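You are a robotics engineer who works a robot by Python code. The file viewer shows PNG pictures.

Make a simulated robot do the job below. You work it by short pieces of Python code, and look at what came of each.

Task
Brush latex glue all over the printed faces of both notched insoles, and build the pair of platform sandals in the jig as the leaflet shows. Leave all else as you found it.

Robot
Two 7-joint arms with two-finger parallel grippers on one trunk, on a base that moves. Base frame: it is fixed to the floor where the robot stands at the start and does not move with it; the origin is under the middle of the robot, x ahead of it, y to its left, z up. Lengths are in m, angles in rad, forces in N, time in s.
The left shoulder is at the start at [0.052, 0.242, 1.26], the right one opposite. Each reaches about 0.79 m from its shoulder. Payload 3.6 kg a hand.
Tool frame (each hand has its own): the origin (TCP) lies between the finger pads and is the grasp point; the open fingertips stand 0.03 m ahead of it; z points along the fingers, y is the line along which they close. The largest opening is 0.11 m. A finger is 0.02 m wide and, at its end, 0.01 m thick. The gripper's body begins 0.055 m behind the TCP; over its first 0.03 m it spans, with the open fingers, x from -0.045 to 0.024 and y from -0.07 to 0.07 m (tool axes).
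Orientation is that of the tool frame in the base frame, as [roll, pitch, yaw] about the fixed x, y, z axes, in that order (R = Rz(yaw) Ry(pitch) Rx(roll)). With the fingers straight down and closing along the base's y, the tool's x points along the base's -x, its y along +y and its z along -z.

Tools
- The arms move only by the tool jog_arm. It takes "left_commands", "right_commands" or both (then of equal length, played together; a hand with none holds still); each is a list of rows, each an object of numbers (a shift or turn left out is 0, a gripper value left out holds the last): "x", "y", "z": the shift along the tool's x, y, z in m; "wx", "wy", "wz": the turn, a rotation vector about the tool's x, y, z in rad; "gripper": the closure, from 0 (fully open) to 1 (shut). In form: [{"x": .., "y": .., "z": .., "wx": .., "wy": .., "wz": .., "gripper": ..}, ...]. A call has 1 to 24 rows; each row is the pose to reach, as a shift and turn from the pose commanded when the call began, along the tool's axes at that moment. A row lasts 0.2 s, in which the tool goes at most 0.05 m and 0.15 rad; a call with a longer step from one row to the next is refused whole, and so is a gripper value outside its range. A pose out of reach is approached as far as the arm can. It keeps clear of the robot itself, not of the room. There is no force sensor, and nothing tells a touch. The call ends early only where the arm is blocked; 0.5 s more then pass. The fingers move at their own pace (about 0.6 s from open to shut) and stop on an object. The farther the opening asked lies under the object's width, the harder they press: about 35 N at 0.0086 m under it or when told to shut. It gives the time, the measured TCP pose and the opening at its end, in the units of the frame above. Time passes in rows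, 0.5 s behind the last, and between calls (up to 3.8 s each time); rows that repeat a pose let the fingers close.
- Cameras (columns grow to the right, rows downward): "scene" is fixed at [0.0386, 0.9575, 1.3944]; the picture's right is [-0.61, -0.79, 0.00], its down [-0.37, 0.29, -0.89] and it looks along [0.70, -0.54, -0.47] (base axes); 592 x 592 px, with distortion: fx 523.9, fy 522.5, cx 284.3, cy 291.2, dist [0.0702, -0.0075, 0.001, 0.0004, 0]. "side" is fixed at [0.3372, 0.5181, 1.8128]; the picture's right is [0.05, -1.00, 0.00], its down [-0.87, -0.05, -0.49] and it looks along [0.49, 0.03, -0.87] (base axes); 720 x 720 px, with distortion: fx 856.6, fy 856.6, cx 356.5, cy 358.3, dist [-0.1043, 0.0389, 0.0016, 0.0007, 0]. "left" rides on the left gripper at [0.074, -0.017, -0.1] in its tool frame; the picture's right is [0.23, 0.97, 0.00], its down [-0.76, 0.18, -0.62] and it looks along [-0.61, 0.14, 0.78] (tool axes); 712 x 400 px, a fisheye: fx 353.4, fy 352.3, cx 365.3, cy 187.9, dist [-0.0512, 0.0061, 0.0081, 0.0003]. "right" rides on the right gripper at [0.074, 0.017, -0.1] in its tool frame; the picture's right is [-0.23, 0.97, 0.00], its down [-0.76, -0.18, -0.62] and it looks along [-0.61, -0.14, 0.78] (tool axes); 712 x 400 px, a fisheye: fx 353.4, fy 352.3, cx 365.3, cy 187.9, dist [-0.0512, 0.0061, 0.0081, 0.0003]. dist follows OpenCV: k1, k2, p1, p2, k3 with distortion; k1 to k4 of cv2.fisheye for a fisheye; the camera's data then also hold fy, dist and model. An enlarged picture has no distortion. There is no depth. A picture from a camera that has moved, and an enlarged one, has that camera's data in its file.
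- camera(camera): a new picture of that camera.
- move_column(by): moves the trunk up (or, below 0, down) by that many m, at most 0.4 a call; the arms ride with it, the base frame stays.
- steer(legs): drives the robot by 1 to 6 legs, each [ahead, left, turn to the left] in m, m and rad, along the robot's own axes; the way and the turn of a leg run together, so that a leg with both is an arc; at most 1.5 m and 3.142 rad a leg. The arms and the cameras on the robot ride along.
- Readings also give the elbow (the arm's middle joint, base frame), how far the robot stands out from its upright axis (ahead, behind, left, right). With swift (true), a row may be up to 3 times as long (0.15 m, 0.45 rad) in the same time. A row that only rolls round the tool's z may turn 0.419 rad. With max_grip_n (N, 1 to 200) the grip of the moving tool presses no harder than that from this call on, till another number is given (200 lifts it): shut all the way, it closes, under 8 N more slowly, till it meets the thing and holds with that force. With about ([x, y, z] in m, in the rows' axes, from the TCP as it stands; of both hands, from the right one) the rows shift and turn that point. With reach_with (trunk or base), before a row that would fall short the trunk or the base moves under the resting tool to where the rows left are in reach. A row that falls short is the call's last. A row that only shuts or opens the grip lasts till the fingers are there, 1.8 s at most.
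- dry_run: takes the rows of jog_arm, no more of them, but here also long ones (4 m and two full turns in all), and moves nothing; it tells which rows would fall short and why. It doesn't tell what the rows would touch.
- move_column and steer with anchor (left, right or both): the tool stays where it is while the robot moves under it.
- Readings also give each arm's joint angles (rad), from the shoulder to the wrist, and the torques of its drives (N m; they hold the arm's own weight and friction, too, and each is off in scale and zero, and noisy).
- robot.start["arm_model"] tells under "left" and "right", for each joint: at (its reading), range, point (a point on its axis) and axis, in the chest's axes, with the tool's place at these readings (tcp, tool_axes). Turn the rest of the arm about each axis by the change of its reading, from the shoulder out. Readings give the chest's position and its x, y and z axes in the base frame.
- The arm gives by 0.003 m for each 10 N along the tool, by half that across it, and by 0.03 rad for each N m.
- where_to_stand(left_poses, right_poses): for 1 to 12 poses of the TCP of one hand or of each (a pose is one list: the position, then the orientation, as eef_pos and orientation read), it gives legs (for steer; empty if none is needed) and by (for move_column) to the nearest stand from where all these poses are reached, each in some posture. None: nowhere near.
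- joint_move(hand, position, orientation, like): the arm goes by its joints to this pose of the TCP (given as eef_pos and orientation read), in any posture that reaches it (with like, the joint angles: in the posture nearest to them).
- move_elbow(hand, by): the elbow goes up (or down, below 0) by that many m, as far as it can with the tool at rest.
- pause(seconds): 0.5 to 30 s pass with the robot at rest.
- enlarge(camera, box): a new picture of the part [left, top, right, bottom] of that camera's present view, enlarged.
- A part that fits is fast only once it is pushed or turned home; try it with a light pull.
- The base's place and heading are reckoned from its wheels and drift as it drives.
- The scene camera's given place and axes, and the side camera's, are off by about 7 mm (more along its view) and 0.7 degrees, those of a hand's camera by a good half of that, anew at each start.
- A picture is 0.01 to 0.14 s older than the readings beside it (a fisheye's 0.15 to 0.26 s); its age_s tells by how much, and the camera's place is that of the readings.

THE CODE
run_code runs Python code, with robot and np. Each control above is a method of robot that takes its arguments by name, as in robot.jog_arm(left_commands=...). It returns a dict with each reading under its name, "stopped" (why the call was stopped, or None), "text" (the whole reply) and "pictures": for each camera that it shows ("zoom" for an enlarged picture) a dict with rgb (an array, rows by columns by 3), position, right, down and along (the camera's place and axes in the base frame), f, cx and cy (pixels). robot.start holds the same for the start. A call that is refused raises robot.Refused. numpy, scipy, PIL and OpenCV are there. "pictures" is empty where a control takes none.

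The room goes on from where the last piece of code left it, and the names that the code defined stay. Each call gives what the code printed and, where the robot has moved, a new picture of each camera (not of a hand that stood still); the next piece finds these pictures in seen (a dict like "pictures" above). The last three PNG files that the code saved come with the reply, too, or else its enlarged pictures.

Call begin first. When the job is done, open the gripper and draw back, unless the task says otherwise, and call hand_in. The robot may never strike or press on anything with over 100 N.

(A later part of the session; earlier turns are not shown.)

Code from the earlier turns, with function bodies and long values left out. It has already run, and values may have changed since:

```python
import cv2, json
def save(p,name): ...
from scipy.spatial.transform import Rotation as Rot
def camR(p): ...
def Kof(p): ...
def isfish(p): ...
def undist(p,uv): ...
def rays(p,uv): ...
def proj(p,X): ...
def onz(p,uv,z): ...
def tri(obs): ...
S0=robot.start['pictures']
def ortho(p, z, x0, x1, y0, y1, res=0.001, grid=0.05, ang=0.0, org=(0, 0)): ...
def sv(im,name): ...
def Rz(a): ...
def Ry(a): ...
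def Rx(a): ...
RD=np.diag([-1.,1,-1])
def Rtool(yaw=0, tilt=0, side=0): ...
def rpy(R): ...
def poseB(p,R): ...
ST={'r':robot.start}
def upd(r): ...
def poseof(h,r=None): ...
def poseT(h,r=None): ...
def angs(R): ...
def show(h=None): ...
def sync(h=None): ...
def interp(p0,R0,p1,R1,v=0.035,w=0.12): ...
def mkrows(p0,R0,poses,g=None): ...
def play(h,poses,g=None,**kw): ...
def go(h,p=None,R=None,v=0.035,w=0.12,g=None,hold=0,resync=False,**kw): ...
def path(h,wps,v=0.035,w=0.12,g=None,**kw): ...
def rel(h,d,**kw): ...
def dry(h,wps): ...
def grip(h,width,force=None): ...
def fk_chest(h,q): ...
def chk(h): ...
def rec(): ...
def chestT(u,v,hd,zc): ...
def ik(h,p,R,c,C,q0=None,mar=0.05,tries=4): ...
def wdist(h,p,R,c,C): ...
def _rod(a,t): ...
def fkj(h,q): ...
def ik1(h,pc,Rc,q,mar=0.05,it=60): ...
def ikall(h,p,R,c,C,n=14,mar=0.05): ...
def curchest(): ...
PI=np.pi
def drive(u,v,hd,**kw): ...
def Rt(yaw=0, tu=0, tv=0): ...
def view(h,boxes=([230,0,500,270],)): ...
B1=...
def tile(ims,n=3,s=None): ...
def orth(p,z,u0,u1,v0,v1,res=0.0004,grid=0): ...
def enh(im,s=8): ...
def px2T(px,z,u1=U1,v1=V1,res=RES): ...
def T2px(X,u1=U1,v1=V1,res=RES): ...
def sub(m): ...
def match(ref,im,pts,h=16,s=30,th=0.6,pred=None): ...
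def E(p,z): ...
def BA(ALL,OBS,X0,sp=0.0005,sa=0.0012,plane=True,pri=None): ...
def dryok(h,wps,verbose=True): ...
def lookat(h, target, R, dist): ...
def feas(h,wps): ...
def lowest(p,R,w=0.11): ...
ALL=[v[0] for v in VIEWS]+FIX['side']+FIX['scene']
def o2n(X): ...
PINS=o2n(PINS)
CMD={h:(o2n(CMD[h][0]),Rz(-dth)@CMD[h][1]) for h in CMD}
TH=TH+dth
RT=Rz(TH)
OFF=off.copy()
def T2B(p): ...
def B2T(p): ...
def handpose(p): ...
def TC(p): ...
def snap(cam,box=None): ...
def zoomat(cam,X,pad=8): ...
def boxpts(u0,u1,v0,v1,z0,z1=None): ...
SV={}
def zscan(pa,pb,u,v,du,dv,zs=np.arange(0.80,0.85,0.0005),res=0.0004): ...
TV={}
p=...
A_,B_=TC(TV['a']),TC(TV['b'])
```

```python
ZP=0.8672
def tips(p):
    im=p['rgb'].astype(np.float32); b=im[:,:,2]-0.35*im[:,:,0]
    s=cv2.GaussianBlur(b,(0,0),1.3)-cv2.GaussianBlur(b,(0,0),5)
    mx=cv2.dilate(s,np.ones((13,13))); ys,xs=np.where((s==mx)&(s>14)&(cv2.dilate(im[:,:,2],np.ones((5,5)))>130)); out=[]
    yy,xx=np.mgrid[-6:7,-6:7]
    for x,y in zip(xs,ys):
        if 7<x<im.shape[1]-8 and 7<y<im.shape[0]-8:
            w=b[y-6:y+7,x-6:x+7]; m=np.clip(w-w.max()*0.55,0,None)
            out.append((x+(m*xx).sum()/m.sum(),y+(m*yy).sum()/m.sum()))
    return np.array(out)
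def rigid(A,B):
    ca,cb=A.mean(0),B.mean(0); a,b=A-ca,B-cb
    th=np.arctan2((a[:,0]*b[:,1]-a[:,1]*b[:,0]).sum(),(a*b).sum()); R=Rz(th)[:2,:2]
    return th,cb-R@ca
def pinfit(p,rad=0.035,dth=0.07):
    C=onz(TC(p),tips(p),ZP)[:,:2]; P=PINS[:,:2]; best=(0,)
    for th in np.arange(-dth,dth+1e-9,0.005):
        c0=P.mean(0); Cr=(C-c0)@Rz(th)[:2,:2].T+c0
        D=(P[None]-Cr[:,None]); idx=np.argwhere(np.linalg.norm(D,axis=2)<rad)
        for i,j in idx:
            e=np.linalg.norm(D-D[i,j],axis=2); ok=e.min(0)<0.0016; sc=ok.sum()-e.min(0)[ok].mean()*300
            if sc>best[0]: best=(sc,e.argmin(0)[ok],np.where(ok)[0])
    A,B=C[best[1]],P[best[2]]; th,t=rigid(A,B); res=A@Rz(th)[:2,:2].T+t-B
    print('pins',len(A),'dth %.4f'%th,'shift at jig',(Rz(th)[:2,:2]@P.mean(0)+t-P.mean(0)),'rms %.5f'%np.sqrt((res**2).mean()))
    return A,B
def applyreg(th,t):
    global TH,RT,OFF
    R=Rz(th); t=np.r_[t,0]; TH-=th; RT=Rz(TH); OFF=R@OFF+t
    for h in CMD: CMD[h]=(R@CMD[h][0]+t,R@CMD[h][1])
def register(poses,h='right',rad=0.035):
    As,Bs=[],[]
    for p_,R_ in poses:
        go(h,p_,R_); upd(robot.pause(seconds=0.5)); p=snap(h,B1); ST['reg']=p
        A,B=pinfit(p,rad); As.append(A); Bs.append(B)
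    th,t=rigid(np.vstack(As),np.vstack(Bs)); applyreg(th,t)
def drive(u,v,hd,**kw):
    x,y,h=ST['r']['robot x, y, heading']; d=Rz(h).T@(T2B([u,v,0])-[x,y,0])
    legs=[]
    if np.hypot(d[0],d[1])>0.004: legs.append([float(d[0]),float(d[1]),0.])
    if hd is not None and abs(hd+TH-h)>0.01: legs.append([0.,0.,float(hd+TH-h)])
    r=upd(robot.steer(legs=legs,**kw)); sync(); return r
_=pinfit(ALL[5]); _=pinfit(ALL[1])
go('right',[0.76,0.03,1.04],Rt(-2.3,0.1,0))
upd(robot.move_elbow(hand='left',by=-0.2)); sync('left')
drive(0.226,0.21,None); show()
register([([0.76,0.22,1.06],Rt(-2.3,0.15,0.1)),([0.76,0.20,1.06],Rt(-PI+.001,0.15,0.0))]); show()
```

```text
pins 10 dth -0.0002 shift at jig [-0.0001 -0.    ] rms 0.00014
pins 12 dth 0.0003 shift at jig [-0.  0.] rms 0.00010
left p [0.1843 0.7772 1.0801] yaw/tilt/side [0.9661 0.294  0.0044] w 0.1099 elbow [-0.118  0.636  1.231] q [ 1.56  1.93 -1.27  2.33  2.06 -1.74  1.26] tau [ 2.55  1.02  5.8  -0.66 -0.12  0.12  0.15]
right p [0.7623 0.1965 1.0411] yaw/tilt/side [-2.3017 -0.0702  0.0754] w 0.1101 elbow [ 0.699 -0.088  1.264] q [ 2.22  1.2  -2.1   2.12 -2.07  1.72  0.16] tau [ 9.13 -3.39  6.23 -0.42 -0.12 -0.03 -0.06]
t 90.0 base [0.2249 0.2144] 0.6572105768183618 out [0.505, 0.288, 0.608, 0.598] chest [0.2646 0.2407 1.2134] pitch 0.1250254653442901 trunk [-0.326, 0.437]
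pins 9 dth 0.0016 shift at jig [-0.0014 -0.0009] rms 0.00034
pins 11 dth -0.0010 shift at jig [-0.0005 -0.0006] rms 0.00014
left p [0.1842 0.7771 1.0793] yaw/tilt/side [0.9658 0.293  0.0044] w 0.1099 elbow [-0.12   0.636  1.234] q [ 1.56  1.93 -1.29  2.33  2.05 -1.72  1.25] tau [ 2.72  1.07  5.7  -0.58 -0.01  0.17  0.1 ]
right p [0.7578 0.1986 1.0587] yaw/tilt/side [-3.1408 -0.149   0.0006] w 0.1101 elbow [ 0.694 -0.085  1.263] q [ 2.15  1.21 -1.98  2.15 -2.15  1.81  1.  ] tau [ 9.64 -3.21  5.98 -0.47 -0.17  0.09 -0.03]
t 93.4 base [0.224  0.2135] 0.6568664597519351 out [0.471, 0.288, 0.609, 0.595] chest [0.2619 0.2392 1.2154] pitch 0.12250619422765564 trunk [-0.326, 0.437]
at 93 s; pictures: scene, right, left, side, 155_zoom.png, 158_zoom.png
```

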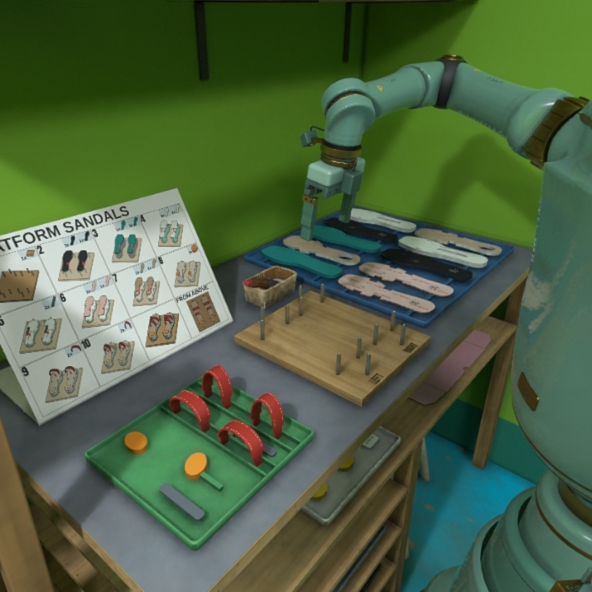

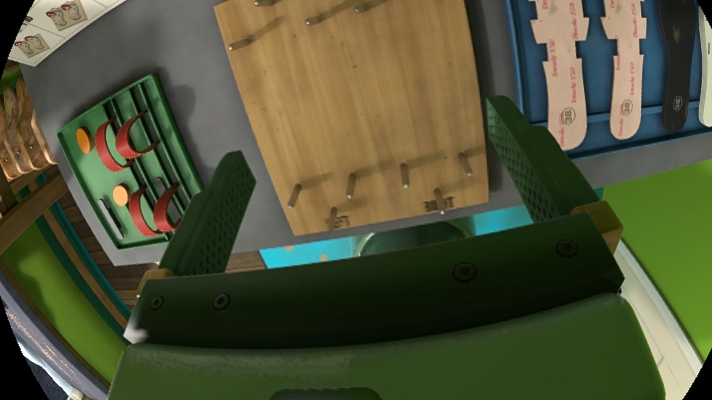

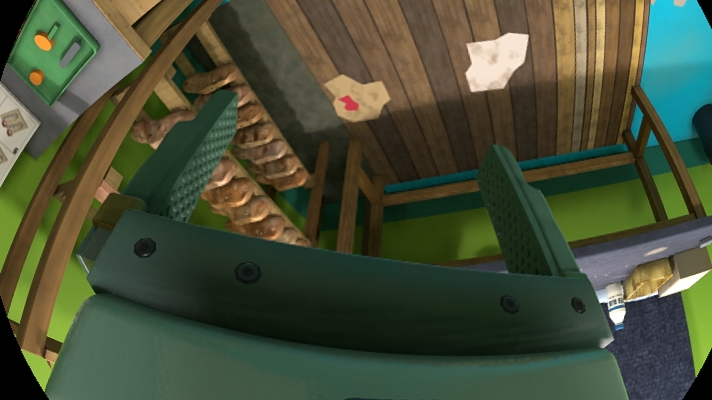

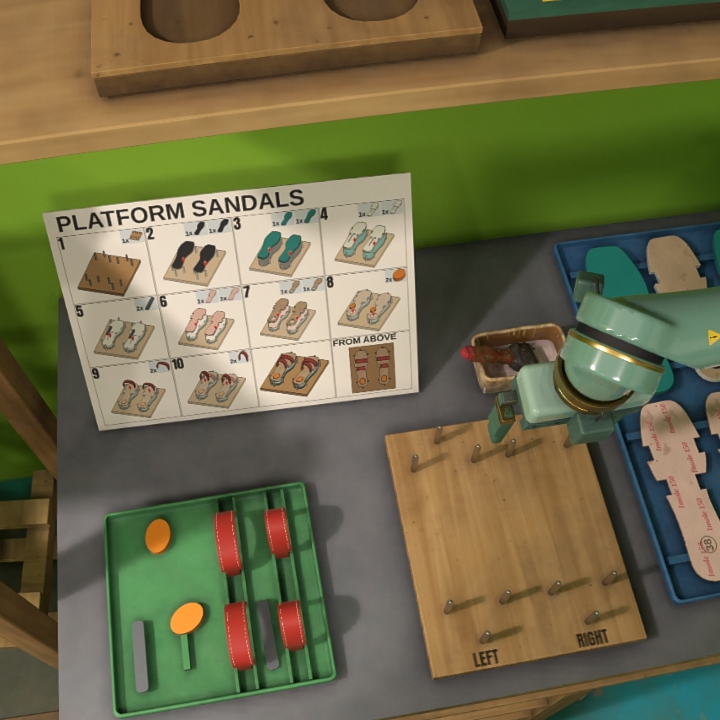

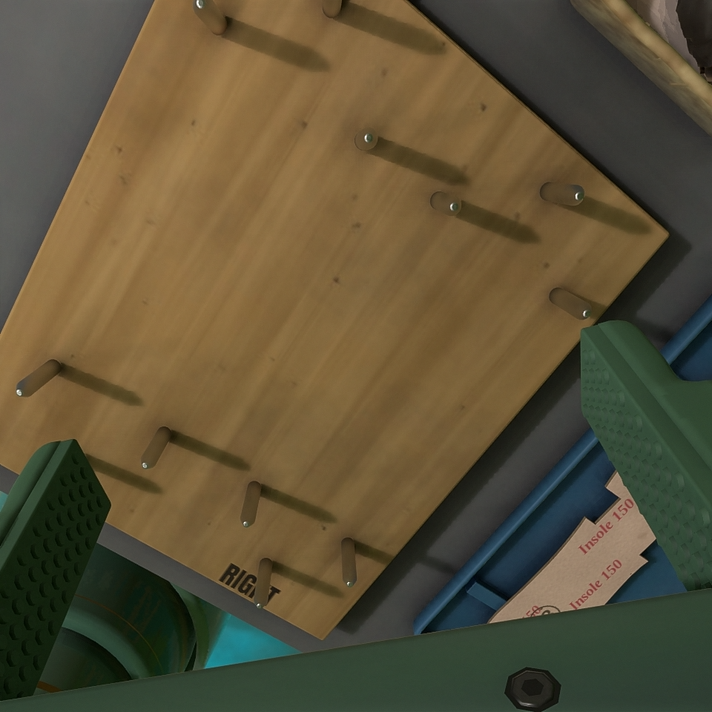

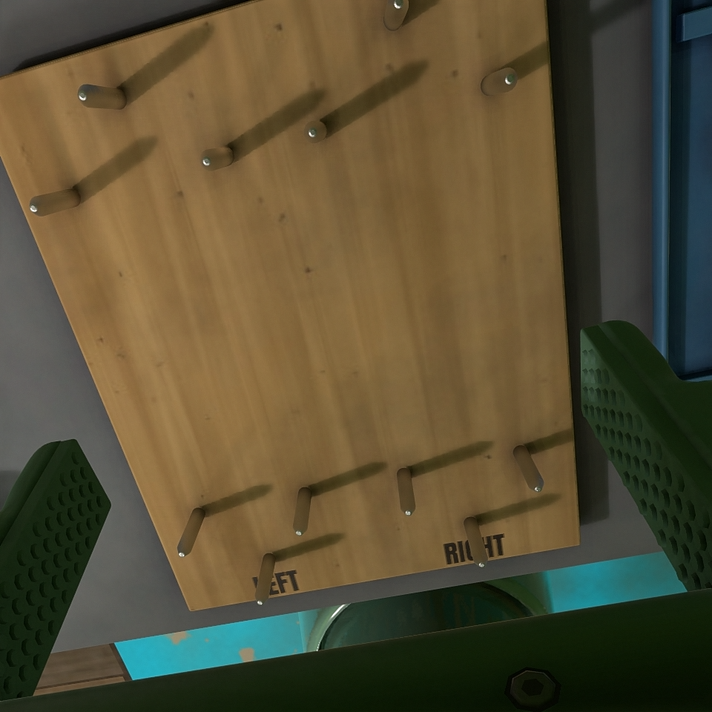

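```python
def intool(p):
    q=TC(p); t,R=p['tool']; q=dict(q); Rc=R.T@camR(q); q['position']=R.T@(q['position']-t); q['right'],q['down'],q['along']=Rc.T; return q
q=intool(ST['reg']); print(q['position'])
def onplane(q,uv,ax,val):
    d=rays(q,uv); o=q['position']; return o+d*((val-o[ax])/d[:,ax])[:,None]
print(onplane(q,[(75,440),(111,503)],1,-0.055)); print(onplane(q,[(581,330),(582,412)],1,0.055))
for a,b in [(2,7),(2,10),(7,10),(0,7),(0,2)]:
    print(a,b,zscan(ALL[a],ALL[b],0.765,-0.033,0.016,0.008),zscan(ALL[a],ALL[b],0.82,-0.015,0.018,0.018))
PS={'side':zoomat('side',boxpts(0.62,0.87,-0.06,0.03,0.81)),'scene':zoomat('scene',boxpts(0.62,0.87,-0.16,0.03,0.81))}
for a in (2,7,0):
    print(a,zscan(ALL[a],PS['side'],0.765,-0.033,0.016,0.008),zscan(ALL[a],PS['scene'],0.765,-0.033,0.016,0.008))
print(zscan(SV['n1'],PS['scene'],0.81,-0.112,0.025,0.02),zscan(SV['n1'],PS['scene'],0.675,-0.112,0.025,0.018),zscan(SV['n1'],PS['scene'],0.675,-0.02,0.025,0.018))
save(PS['scene'],'a.png')
save(zoomat('scene',boxpts(0.62,0.70,-0.06,0.05,0.80,0.82),2),'b.png')
```

```text
[ 0.0761  0.0182 -0.1025]
[[ 0.0114 -0.055   0.0265]
 [-0.007  -0.055   0.0271]]
[[ 0.0101  0.055   0.0295]
 [-0.0092  0.055   0.0294]]
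2 7 (0.816, 0.86) (0.817, 0.25)
2 10 (0.8165, 0.78) (0.83, 0.04)
7 10 (0.817, 0.94) (0.8165, 0.17)
0 7 (0.8165, 0.92) (0.8165, 0.95)
0 2 (0.8165, 0.92) (0.8165, 0.24)
2 (0.816, 0.92) (0.8175, 0.85)
7 (0.8165, 0.96) (0.817, 0.85)
0 (0.816, 0.95) (0.8175, 0.88)
(0.8155, 0.82) (0.8155, 0.65) (0.8155, 0.57)
at 93 s; pictures: a.png, b.png
```

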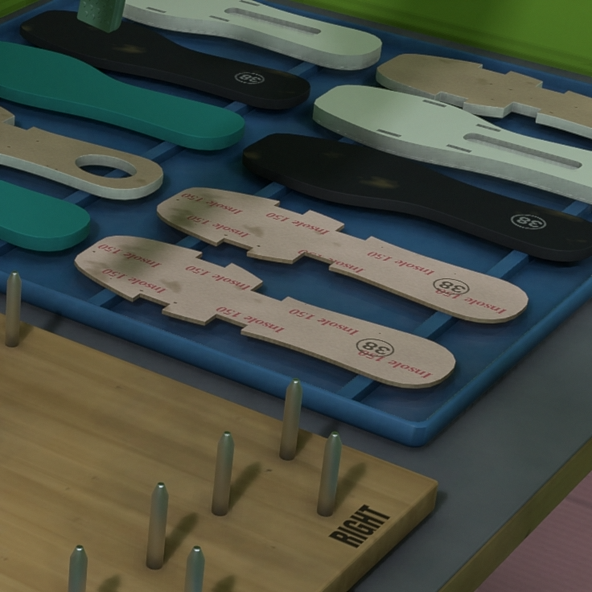

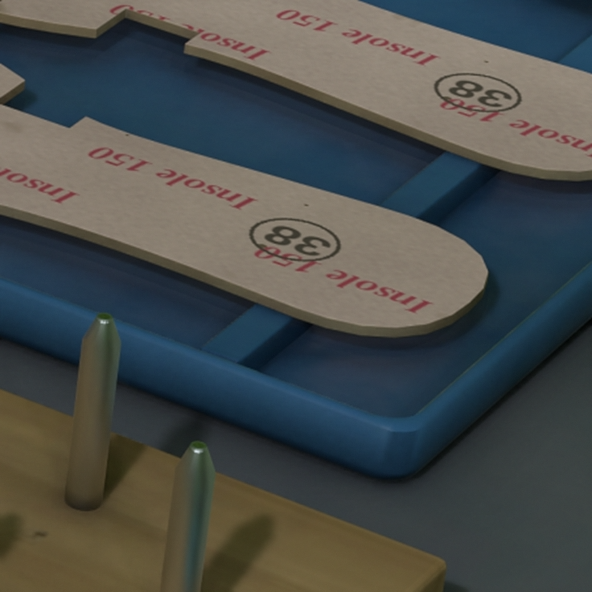

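```python
sc,sd=TC(S0['scene']|{'cam':'scene'}),TC(S0['side']|{'cam':'side'})
print('leaflet top right',*tri([(sc,(178,189)),(sd,(410,173))])); print('bottom right',*tri([(sc,(233,322)),(sd,(418,392))])); print('bottom left',*tri([(sc,(40,424)),(sd,(100,430))]))
C_,D_=TC(TV['side']),TC(TV['scene'])
for n,a,b,c,d in [('crumb2',(220,396),(274,260),(198,328),None),('crumb3',(325,383),(347,327),(289,346),None),('fer1',(394,341),(414,350),(353,323),None),('crumb1',(157,407),(227,214),(143,318),None)]:
    print(n,*tri([(A_,a),(B_,b),(C_,c)]))
print('red cap centre',*tri([(B_,(190,195)),(C_,(103,335)),(D_,(147,289))]))
def mark(p,X,col=(255,255,0),r=3,line=False,im=None):
    im=p['rgb'].copy() if im is None else im; uv=proj(TC(p),X)
    if line: cv2.polylines(im,[np.round(uv*16).astype(np.int32)],False,col,1,cv2.LINE_AA,4)
    else:
        for x,y in uv: cv2.circle(im,(int(round(x*16)),int(round(y*16))),r*16,col,1,cv2.LINE_AA,4)
    return im
BRD=np.array([0,-np.cos(0.43),-np.sin(0.43)]); BRP=np.array([0.947,0.205,0.860])
ax=BRP+np.outer(np.arange(-0.03,0.125,0.01),BRD)
sv(tile([mark(TV[k],ax) for k in TV],2,0.8),'a.png')
```

```text
leaflet top right [1.079  0.2815 1.063 ] [0.001309629231123411, 0.0013096292311236175]
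bottom right [0.933 0.286 0.803] [0.0008795326902719669, 0.0008795326902720604]
bottom left [0.9446 0.7    0.8067] [0.0005284033278407231, 0.0005284033278405216]
crumb2 [0.9475 0.1958 0.8613] [0.0004996569413230718, 0.0006141968862129037, 0.0002186905092549146]
crumb3 [0.9446 0.1675 0.848 ] [0.0006072779482527791, 0.0007743829050017994, 0.0003032544376408055]
fer1 [0.9524 0.1451 0.8415] [0.000511451919125784, 0.0006807141061474771, 0.00029990144459621123]
crumb1 [0.9491 0.2124 0.8688] [0.0012042475827939317, 0.0012931731751328849, 0.00017409343806665118]
red cap centre [0.9471 0.2237 0.8664] [0.0005867171777974806, 0.0008341849478773582, 0.0007783148729107766]
at 93 s; pictures: a.png
```

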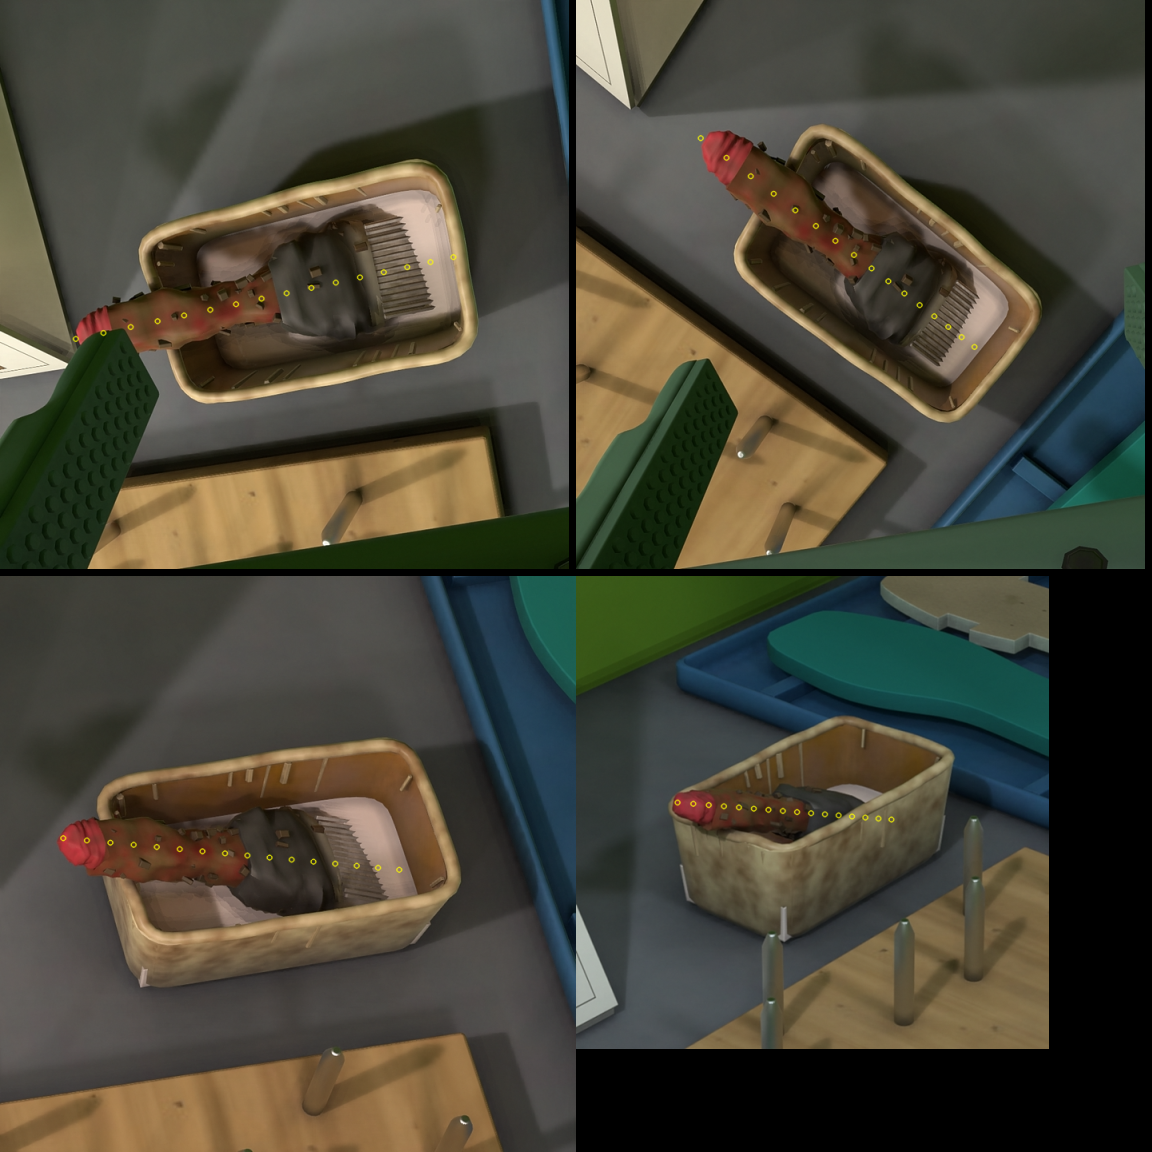

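```python
def settle(h,p=None,R=None,tol=0.0006,tola=0.003,n=2):
    # bring the measured pose to the aim by small corrections
    p=CMD[h][0].copy() if p is None else np.array(p,float); R=CMD[h][1].copy() if R is None else R
    for i in range(n):
        pm,Rm=poseT(h); e=p-pm; ea=Rot.from_matrix(R@Rm.T).as_rotvec()
        if np.linalg.norm(e)<tol and np.linalg.norm(ea)<tola: break
        go(h,CMD[h][0]+e,Rot.from_rotvec(ea).as_matrix()@CMD[h][1],hold=1)
    CMD[h]=(p,R)
    pm,Rm=poseT(h); return pm-p,Rot.from_matrix(Rm@R.T).as_rotvec()
upd(robot.move_column(by=-0.03,anchor='right')); sync()
go('right',[0.86,0.17,0.99],Rt(-PI/2))
grip('right',0.0); robot.pause(seconds=0.5); G0=snap('right',[280,80,440,240]); print(ST['r']['right_gripper_width'])
print(grip('right',0.031))
RB=Rt(-PI/2)
if feas('right',[([0.947,0.189,0.93],RB),([0.947,0.189,0.867],RB)]):
    go('right',[0.947,0.189,0.925],RB,hold=1); print(settle('right')); show('right')
p=snap('right',[250,20,470,240]); ax=BRP-[0,0,0.002]+np.outer(np.arange(-0.03,0.125,0.01),BRD)
sv(mark(p,ax),'a.png')
t,R=G0['tool']; sv(mark(G0,t+np.array([[x,0,0.03] for x in(-.01,0,.01)]+[[0.01,0,z_] for z_ in(0.02,0.01,0,-0.01)])@R.T),'b.png')
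save(zoomat('scene',boxpts(0.90,0.98,0.07,0.23,0.80,0.93)),'c.png')
```

```text
0.0
0.031
(array([ 0.0016, -0.0001, -0.0004]), array([-0.    ,  0.0046,  0.0011]))
right p [0.9486 0.1889 0.9246] yaw/tilt/side [-1.5697 -0.     -0.0046] w 0.031 elbow [0.739 0.006 1.2  ] q [ 1.87  0.92 -2.08  1.15 -1.75  1.49 -1.18] tau [14.12 -1.25  5.43 -1.7   0.03  0.26 -0.06]
at 103 s; pictures: scene, right, left, side, a.png, b.png, c.png
```

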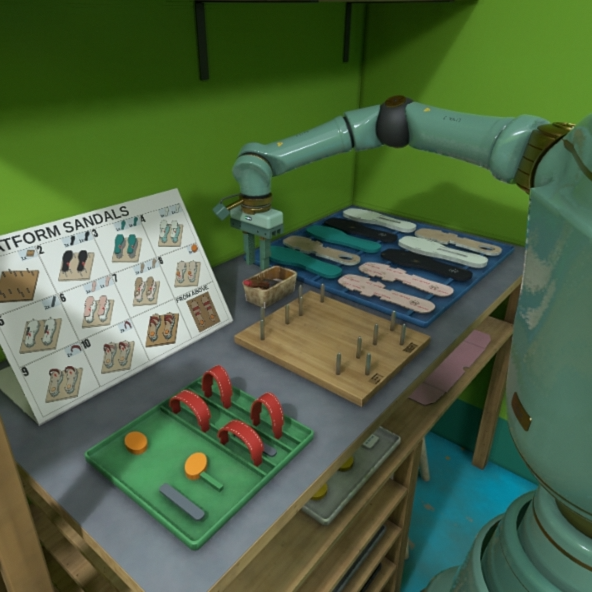

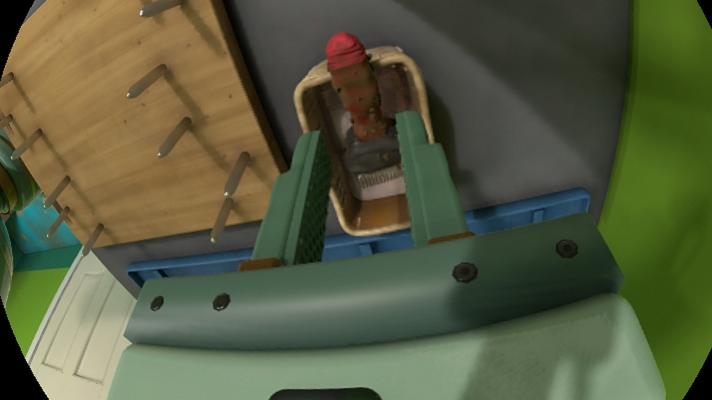

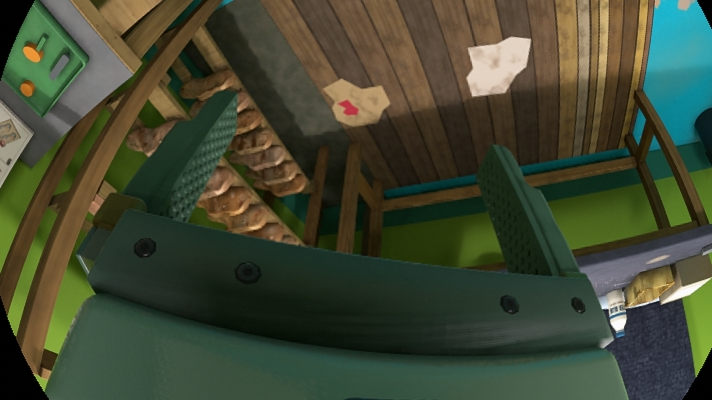

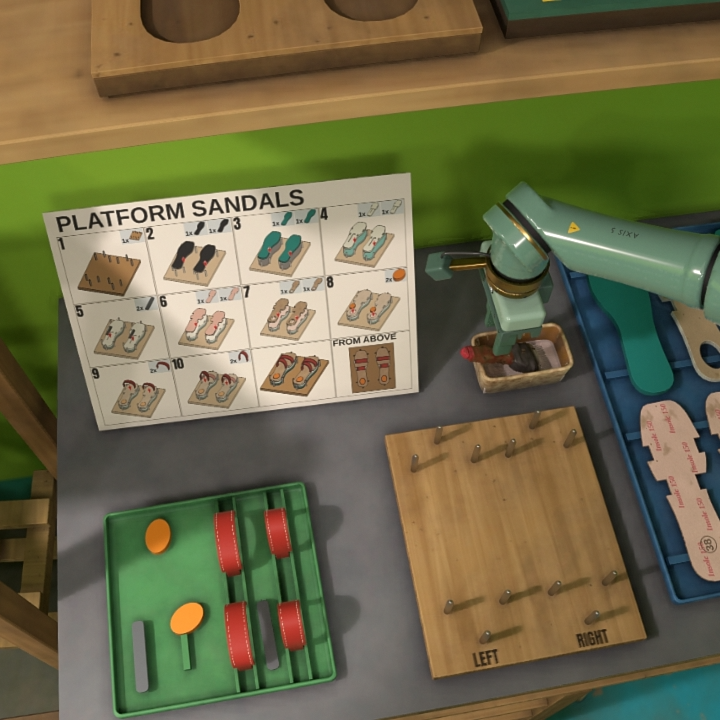

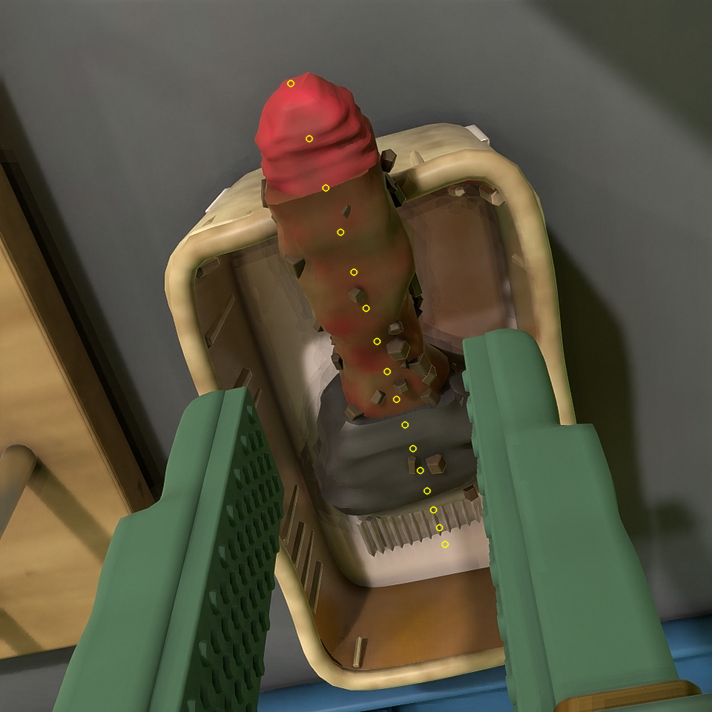

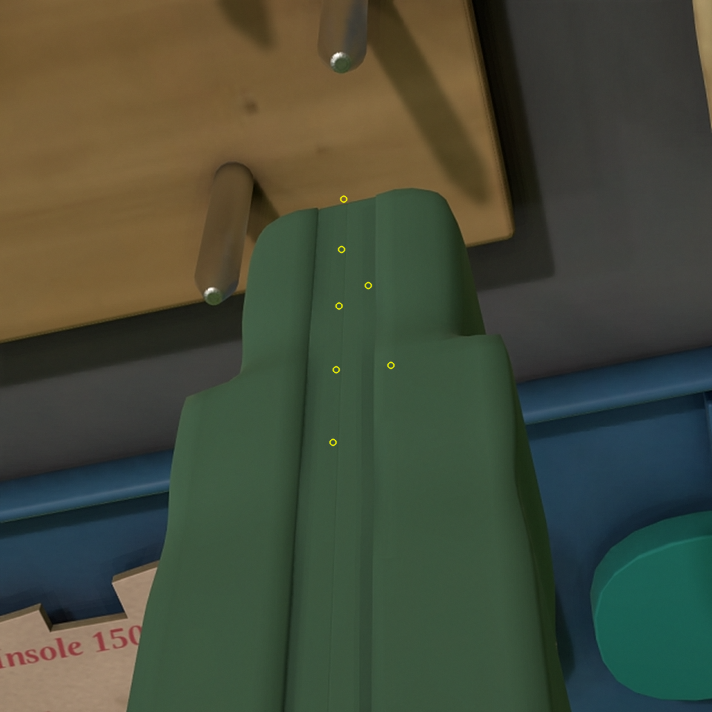

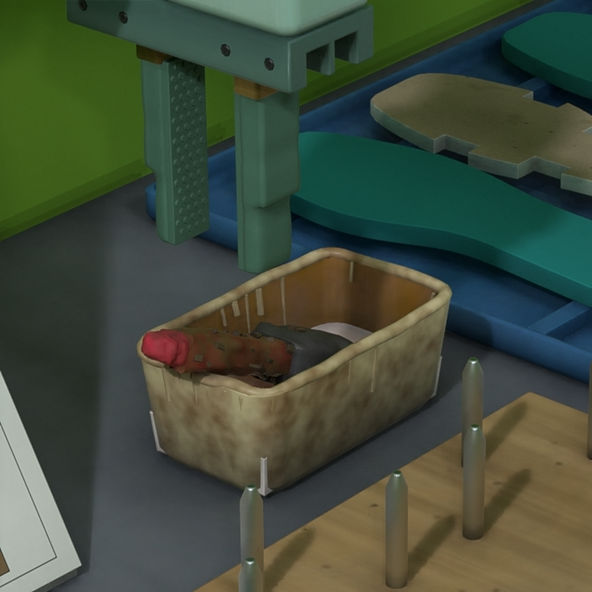

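```python
def err(h='right'):
    pm,Rm=poseT(h); return np.r_[(pm-CMD[h][0])*1000,Rot.from_matrix(Rm@CMD[h][1].T).as_rotvec()*1000].round(1)
print(err())
for d in [[0,0,0],[0,0,0],[-.001,0,0],[-.001,0,0],[-.001,0,0],[.001,0,0],[.001,0,0],[0.001,0,0],[0,.001,0],[0,.001,0],[0,-.001,0],[0,-.001,0],[0,0,.001],[0,0,.001],[0,0,-.001],[0,0,-.001]]:
    rel('right',d); print(d,err(),ST['r']['chest position'][2])
upd(robot.pause(seconds=1)); print(err())
```

```text
[ 1.6 -0.1 -0.4 -0.   4.6  1.1]
[0, 0, 0] [ 1.5 -0.2 -0.3 -0.   4.6  1.1] 1.185
[0, 0, 0] [ 1.6 -0.2 -0.4 -0.   3.6  1.1] 1.185
[-0.001, 0, 0] [ 1.8  0.8  0.1 -0.   3.6  1.1] 1.185
[-0.001, 0, 0] [ 0.4  0.9  0.1 -0.   3.6  1.1] 1.185
[-0.001, 0, 0] [ 0.9  2.7  0.5 -0.   3.6  1.1] 1.185
[0.001, 0, 0] [ 0.   2.6  0.6 -0.   3.6  1.1] 1.185
[0.001, 0, 0] [ 1.4  0.8  0.7 -1.   4.6  1.1] 1.185
[0.001, 0, 0] [0.6 0.4 0.  1.  6.6 2.1] 1.185
[0, 0.001, 0] [1.3 1.1 0.  1.  4.6 2.1] 1.185
[0, 0.001, 0] [ 0.6  0.3  0.7  0.   2.6 -0.9] 1.185
[0, -0.001, 0] [ 0.4  1.2  0.7 -0.   3.6  3.1] 1.185
[0, -0.001, 0] [ 0.6 -0.7  0.3 -0.   3.6  3.1] 1.185
[0, 0, 0.001] [ 0.3  0.2 -0.8 -0.   3.6  3.1] 1.185
[0, 0, 0.001] [ 0.2 -0.3  1.8 -0.   3.6  3.1] 1.185
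[0, 0, -0.001] [-1.  -0.2 -1.6 -0.   3.6  3.1] 1.185
[0, 0, -0.001] [-1.1 -0.3 -0.8 -0.   3.6  3.1] 1.185
[-1.1 -0.4 -0.7 -0.   3.6  3.1]
at 111 s; pictures: scene, side
```

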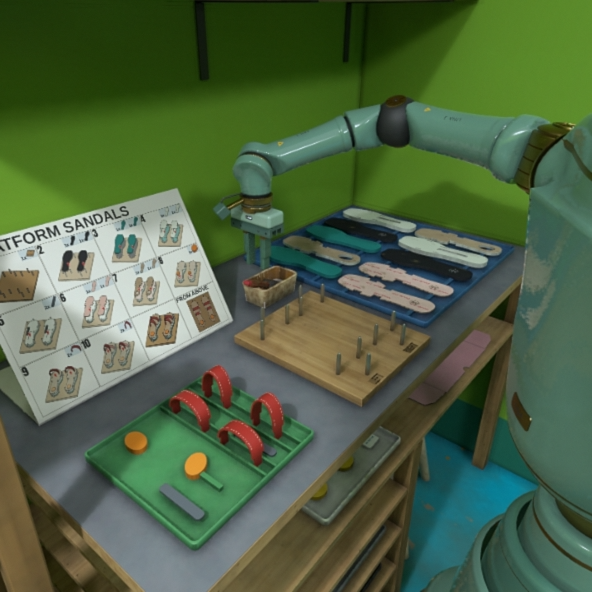

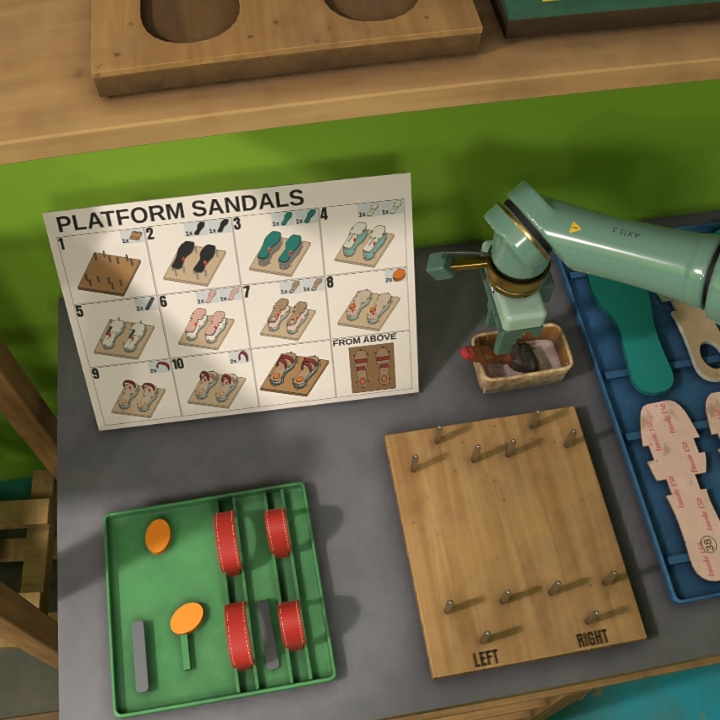

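```python
go('right',[0.9472,0.189,0.868],RB,v=0.012,hold=1); print(err())
a=snap('right',[250,0,470,240]); b=zoomat('scene',boxpts(0.90,0.98,0.07,0.23,0.80,0.90))
print(grip('right',0.0,force=45)); print(err())
BRG=(CMD['right'][0].copy(),CMD['right'][1].copy()); BRGm=poseT('right')
c=snap('right',[250,0,470,240]); d=zoomat('scene',boxpts(0.90,0.98,0.07,0.23,0.80,0.90))
sv(tile([a['rgb'],b['rgb'],c['rgb'],d['rgb']],2,0.8),'a.png')
```

```text
[-0.3 -0.7  0.6 -0.   5.6  2.1]
0.0216
[-0.1  0.7  1.1 -2.   5.6  2.1]
at 114 s; pictures: scene, right, side, a.png
```

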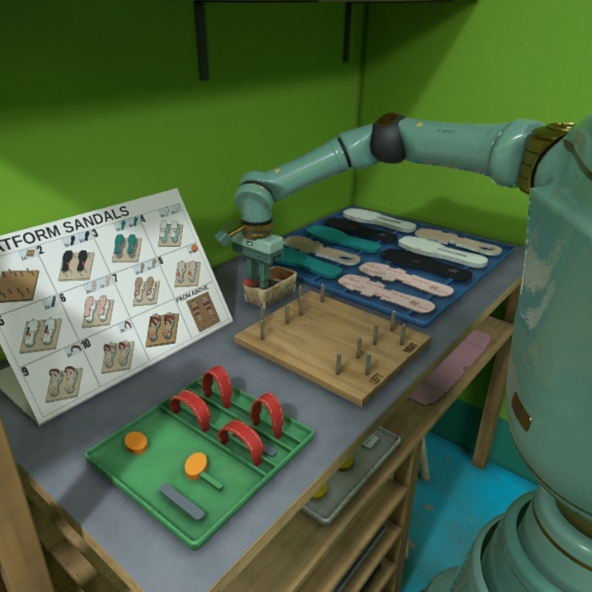

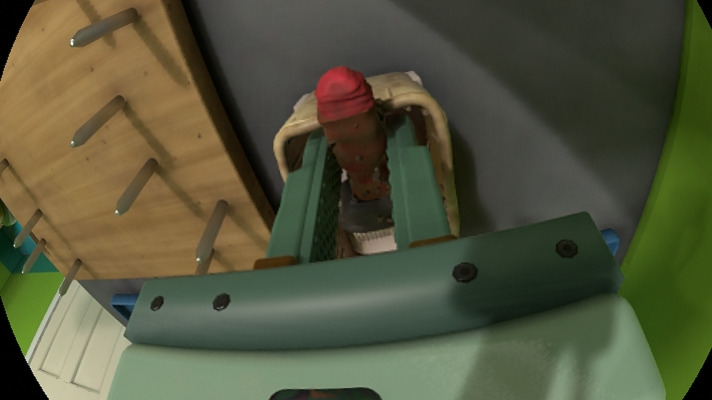

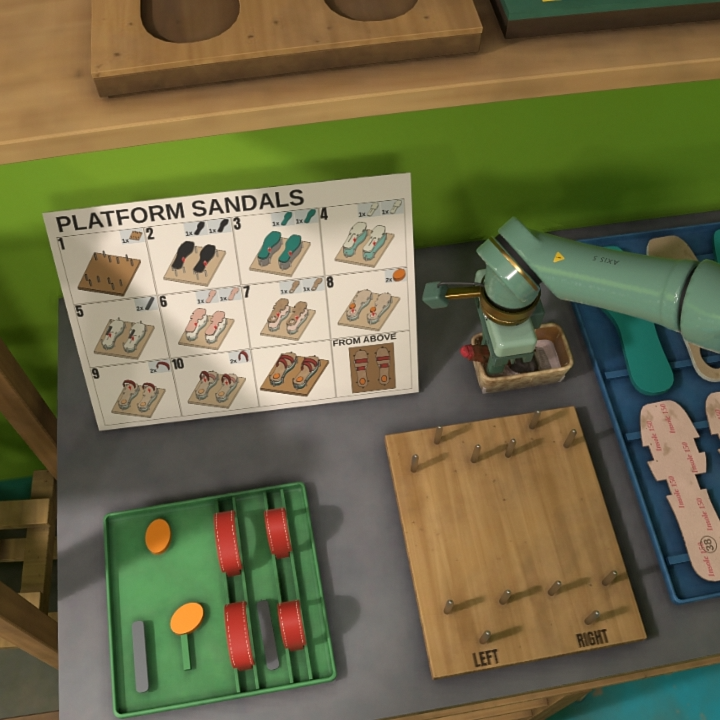

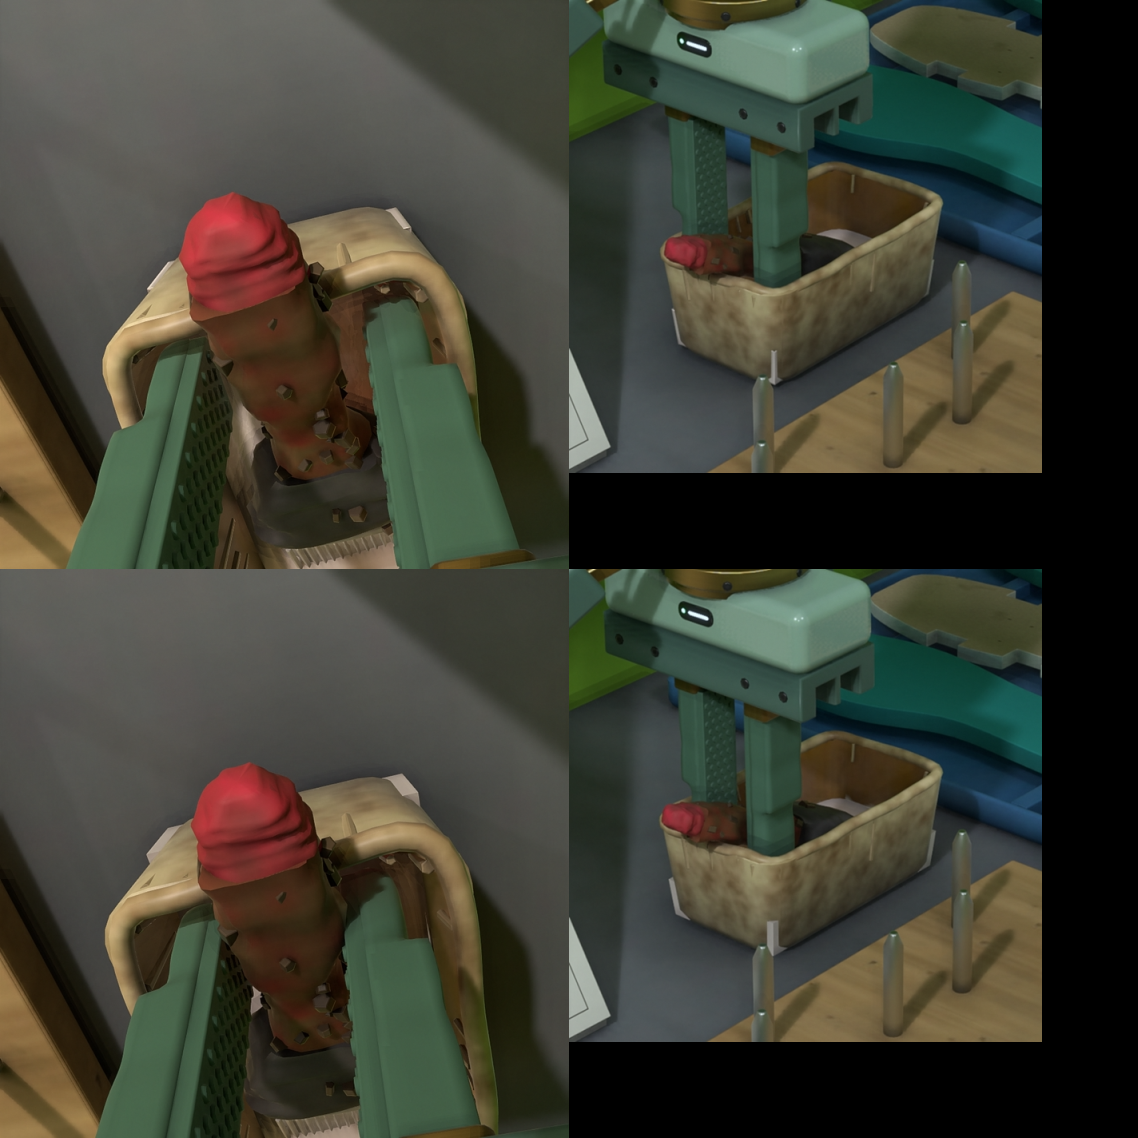

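```python
rel('right',[0,0,0.02],v=0.005); rel('right',[0,0,0.045],v=0.01,hold=1); print(err(),ST['r']['right_gripper_width'])
upd(robot.pause(seconds=1.5))
BX=boxpts(0.92,0.975,0.085,0.16,0.85,0.91)
BV={'hand':snap('right',[310,160,430,280]),'side':zoomat('side',BX),'scene':zoomat('scene',BX)}
for k,n in zip(BV,'abc'): save(BV[k],n+'.png')
```

```text
[-1.2  1.6  1.3 -0.   4.6  2.1] 0.0216
at 118 s; pictures: scene, right, side, a.png, b.png, c.png
```

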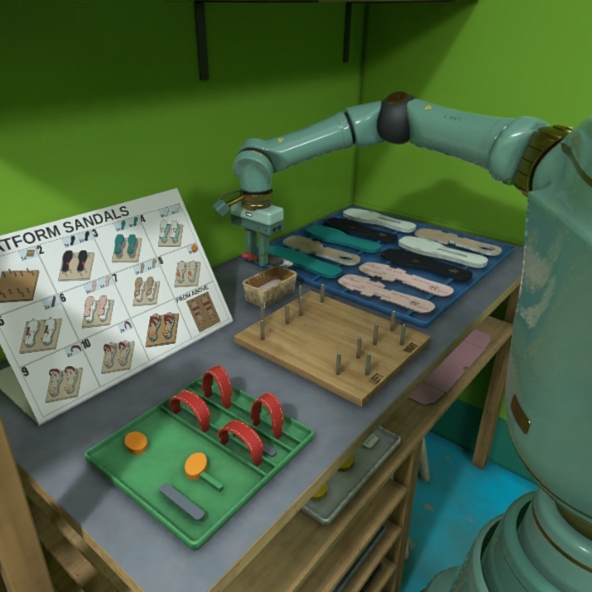

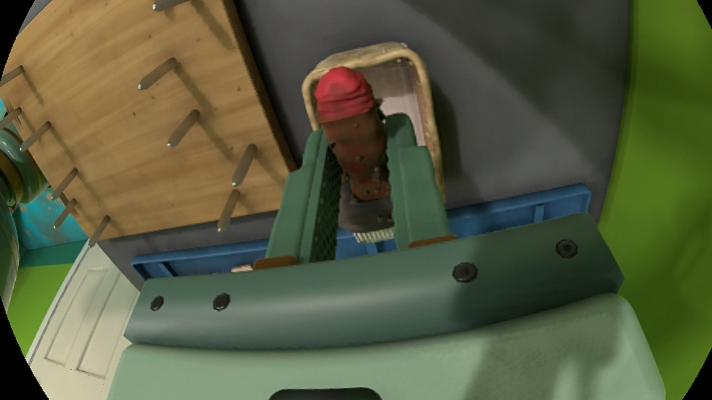

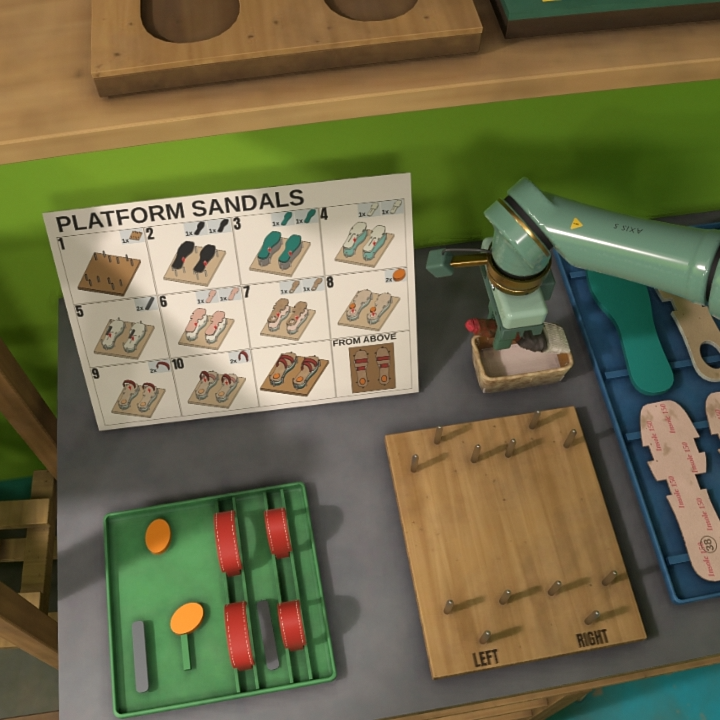

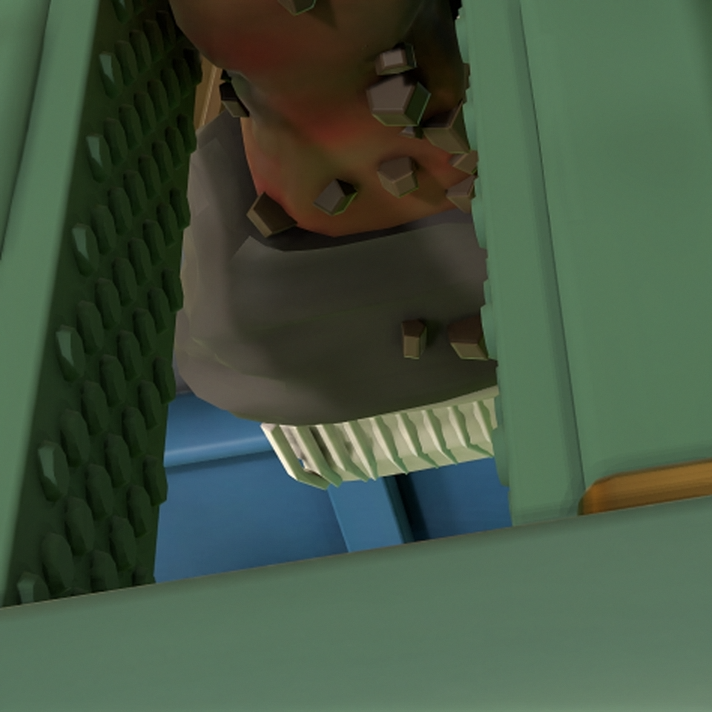

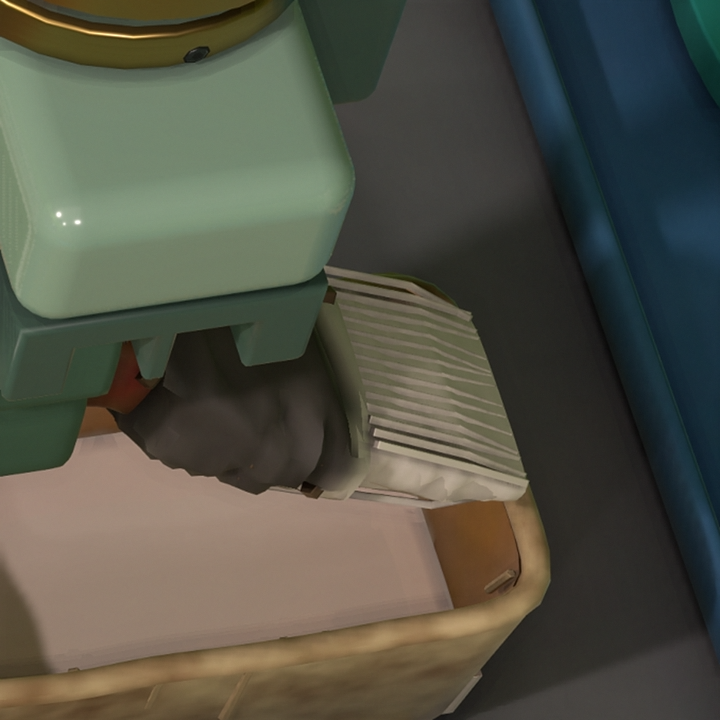

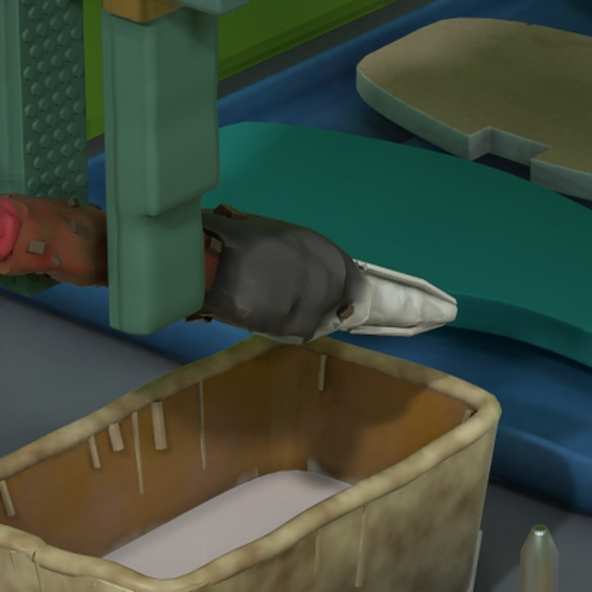

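```python
t,R=poseT('right')
Xn,e=tri([(TC(BV['side']),(527,485)),(TC(BV['scene']),(457,308))]); print(Xn,e,R.T@(Xn-t))
Xn2,e=tri([(TC(BV['side']),(527,479)),(TC(BV['scene']),(457,299)),(TC(BV['hand']),(328,487))]); print(Xn2,e,R.T@(Xn2-t))
for u_ in (0.962,0.965,0.968): 
    Xf=onplane(TC(BV['side']),(470,314),0,u_)[0]; print(Xf,R.T@(Xf-t))
q=intool(BV['hand']); print(onplane(q,[(328,487),(410,472),(490,457)],0,-0.088))
for nm,a,b in [('fer under',(262,490),(305,343)),('tuft belly',(440,505),(408,335))]:
    X_,e=tri([(TC(BV['side']),a),(TC(BV['scene']),b)]); print(nm,X_,e,R.T@(X_-t))
```

```text
[0.9232 0.0978 0.8749] [0.0003088575255732671, 0.000308857525573315] [-0.093  -0.0226  0.0592]
[0.9239 0.0975 0.8765] [0.00067504450056052, 0.0006553969058752345, 0.00047789734228155214] [-0.0933 -0.0219  0.0576]
[0.962  0.0946 0.8662] [-0.0962  0.0163  0.0677]
[0.965  0.0925 0.8609] [-0.0983  0.0193  0.073 ]
[0.968  0.0905 0.8555] [-0.1004  0.0224  0.0784]
[[-0.088  -0.0202  0.0524]
 [-0.088  -0.0109  0.0526]
 [-0.088  -0.002   0.0529]]
fer under [0.9266 0.1442 0.882 ] [0.0006248781683236799, 0.0006248781683239037] [-0.0466 -0.0192  0.0521]
tuft belly [0.9235 0.113  0.8735] [0.0006438462945142793, 0.0006438462945142895] [-0.0778 -0.0223  0.0607]
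at 118 s; pictures: none, as the robot has not moved
```

```python
TIP=np.array([-0.093,-0.004,0.059])
def Rb(yaw,beta=0.46,roll=0): return Rz(yaw)@Rx(roll)@Ry(beta)@RD
def tipnow(meas=True):
    t,R=poseT('right') if meas else CMD['right']; return t+R@TIP
def tippath(wps,v=0.03,w=0.11,hold=0,check=False):
    p0,R0=CMD['right']; p0=p0+R0@TIP; ps=[]
    for wp in wps:
        p=np.array(wp[0],float); R=R0 if wp[1] is None else wp[1]
        ps+=interp(p0,R0,p,R,wp[2] if len(wp)>2 else v,w); p0,R0=p,R
    ps=[(p-R@TIP,R) for p,R in ps]; ps+=[ps[-1]]*hold
    if check:
        k=max(1,int(np.ceil(len(ps)/20))); 
        if not feas('right',ps[::k]+[ps[-1]]): raise RuntimeError('not feasible')
    return play('right',ps)
print(tipnow())
tippath([([0.945,0.125,0.88],Rb(-PI/2)),([0.945,0.14,0.88],Rb(0))],check=True,hold=1); show('right'); print(tipnow())
BX=tipnow()+boxpts(-0.04,0.02,-0.03,0.03,-0.01,0.04)
BV={'hand':snap('right',[310,160,430,280]),'side':zoomat('side',BX),'scene':zoomat('scene',BX)}
t,R=poseT('right'); cs=t+np.array([[-0.093,-0.0226,0.059],[-0.093,0.012,0.059]])@R.T
for k,n in zip(BV,'abc'): sv(mark(BV[k],cs),n+'.png')
```

```text
[0.9418 0.0978 0.875 ]
NOT OK: right hand would fall short: row 10, 11, 12 (row 10: joint 7 at its end (1 is at the shoulder); short by 0.003 m and 0.052 rad; another posture of the arm reaches the last pose; with reach_with the robot looks for a place from which the rows are in reach)
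Traceback (most recent call last):
  File "code36", line 17, in <module>
    tippath([([0.945,0.125,0.88],Rb(-PI/2)),([0.945,0.14,0.88],Rb(0))],check=True,hold=1); show('right'); print(tipnow())
    ~~~~~~~^^^^^^^^^^^^^^^^^^^^^^^^^^^^^^^^^^^^^^^^^^^^^^^^^^^^^^^^^^^^^^^^^^^^^^^^^^^^^^
  File "code36", line 14, in tippath
    if not feas('right',ps[::k]+[ps[-1]]): raise RuntimeError('not feasible')
                                           ^^^^^^^^^^^^^^^^^^^^^^^^^^^^^^^^^^
RuntimeError: not feasible
at 118 s; pictures: scene, side
```

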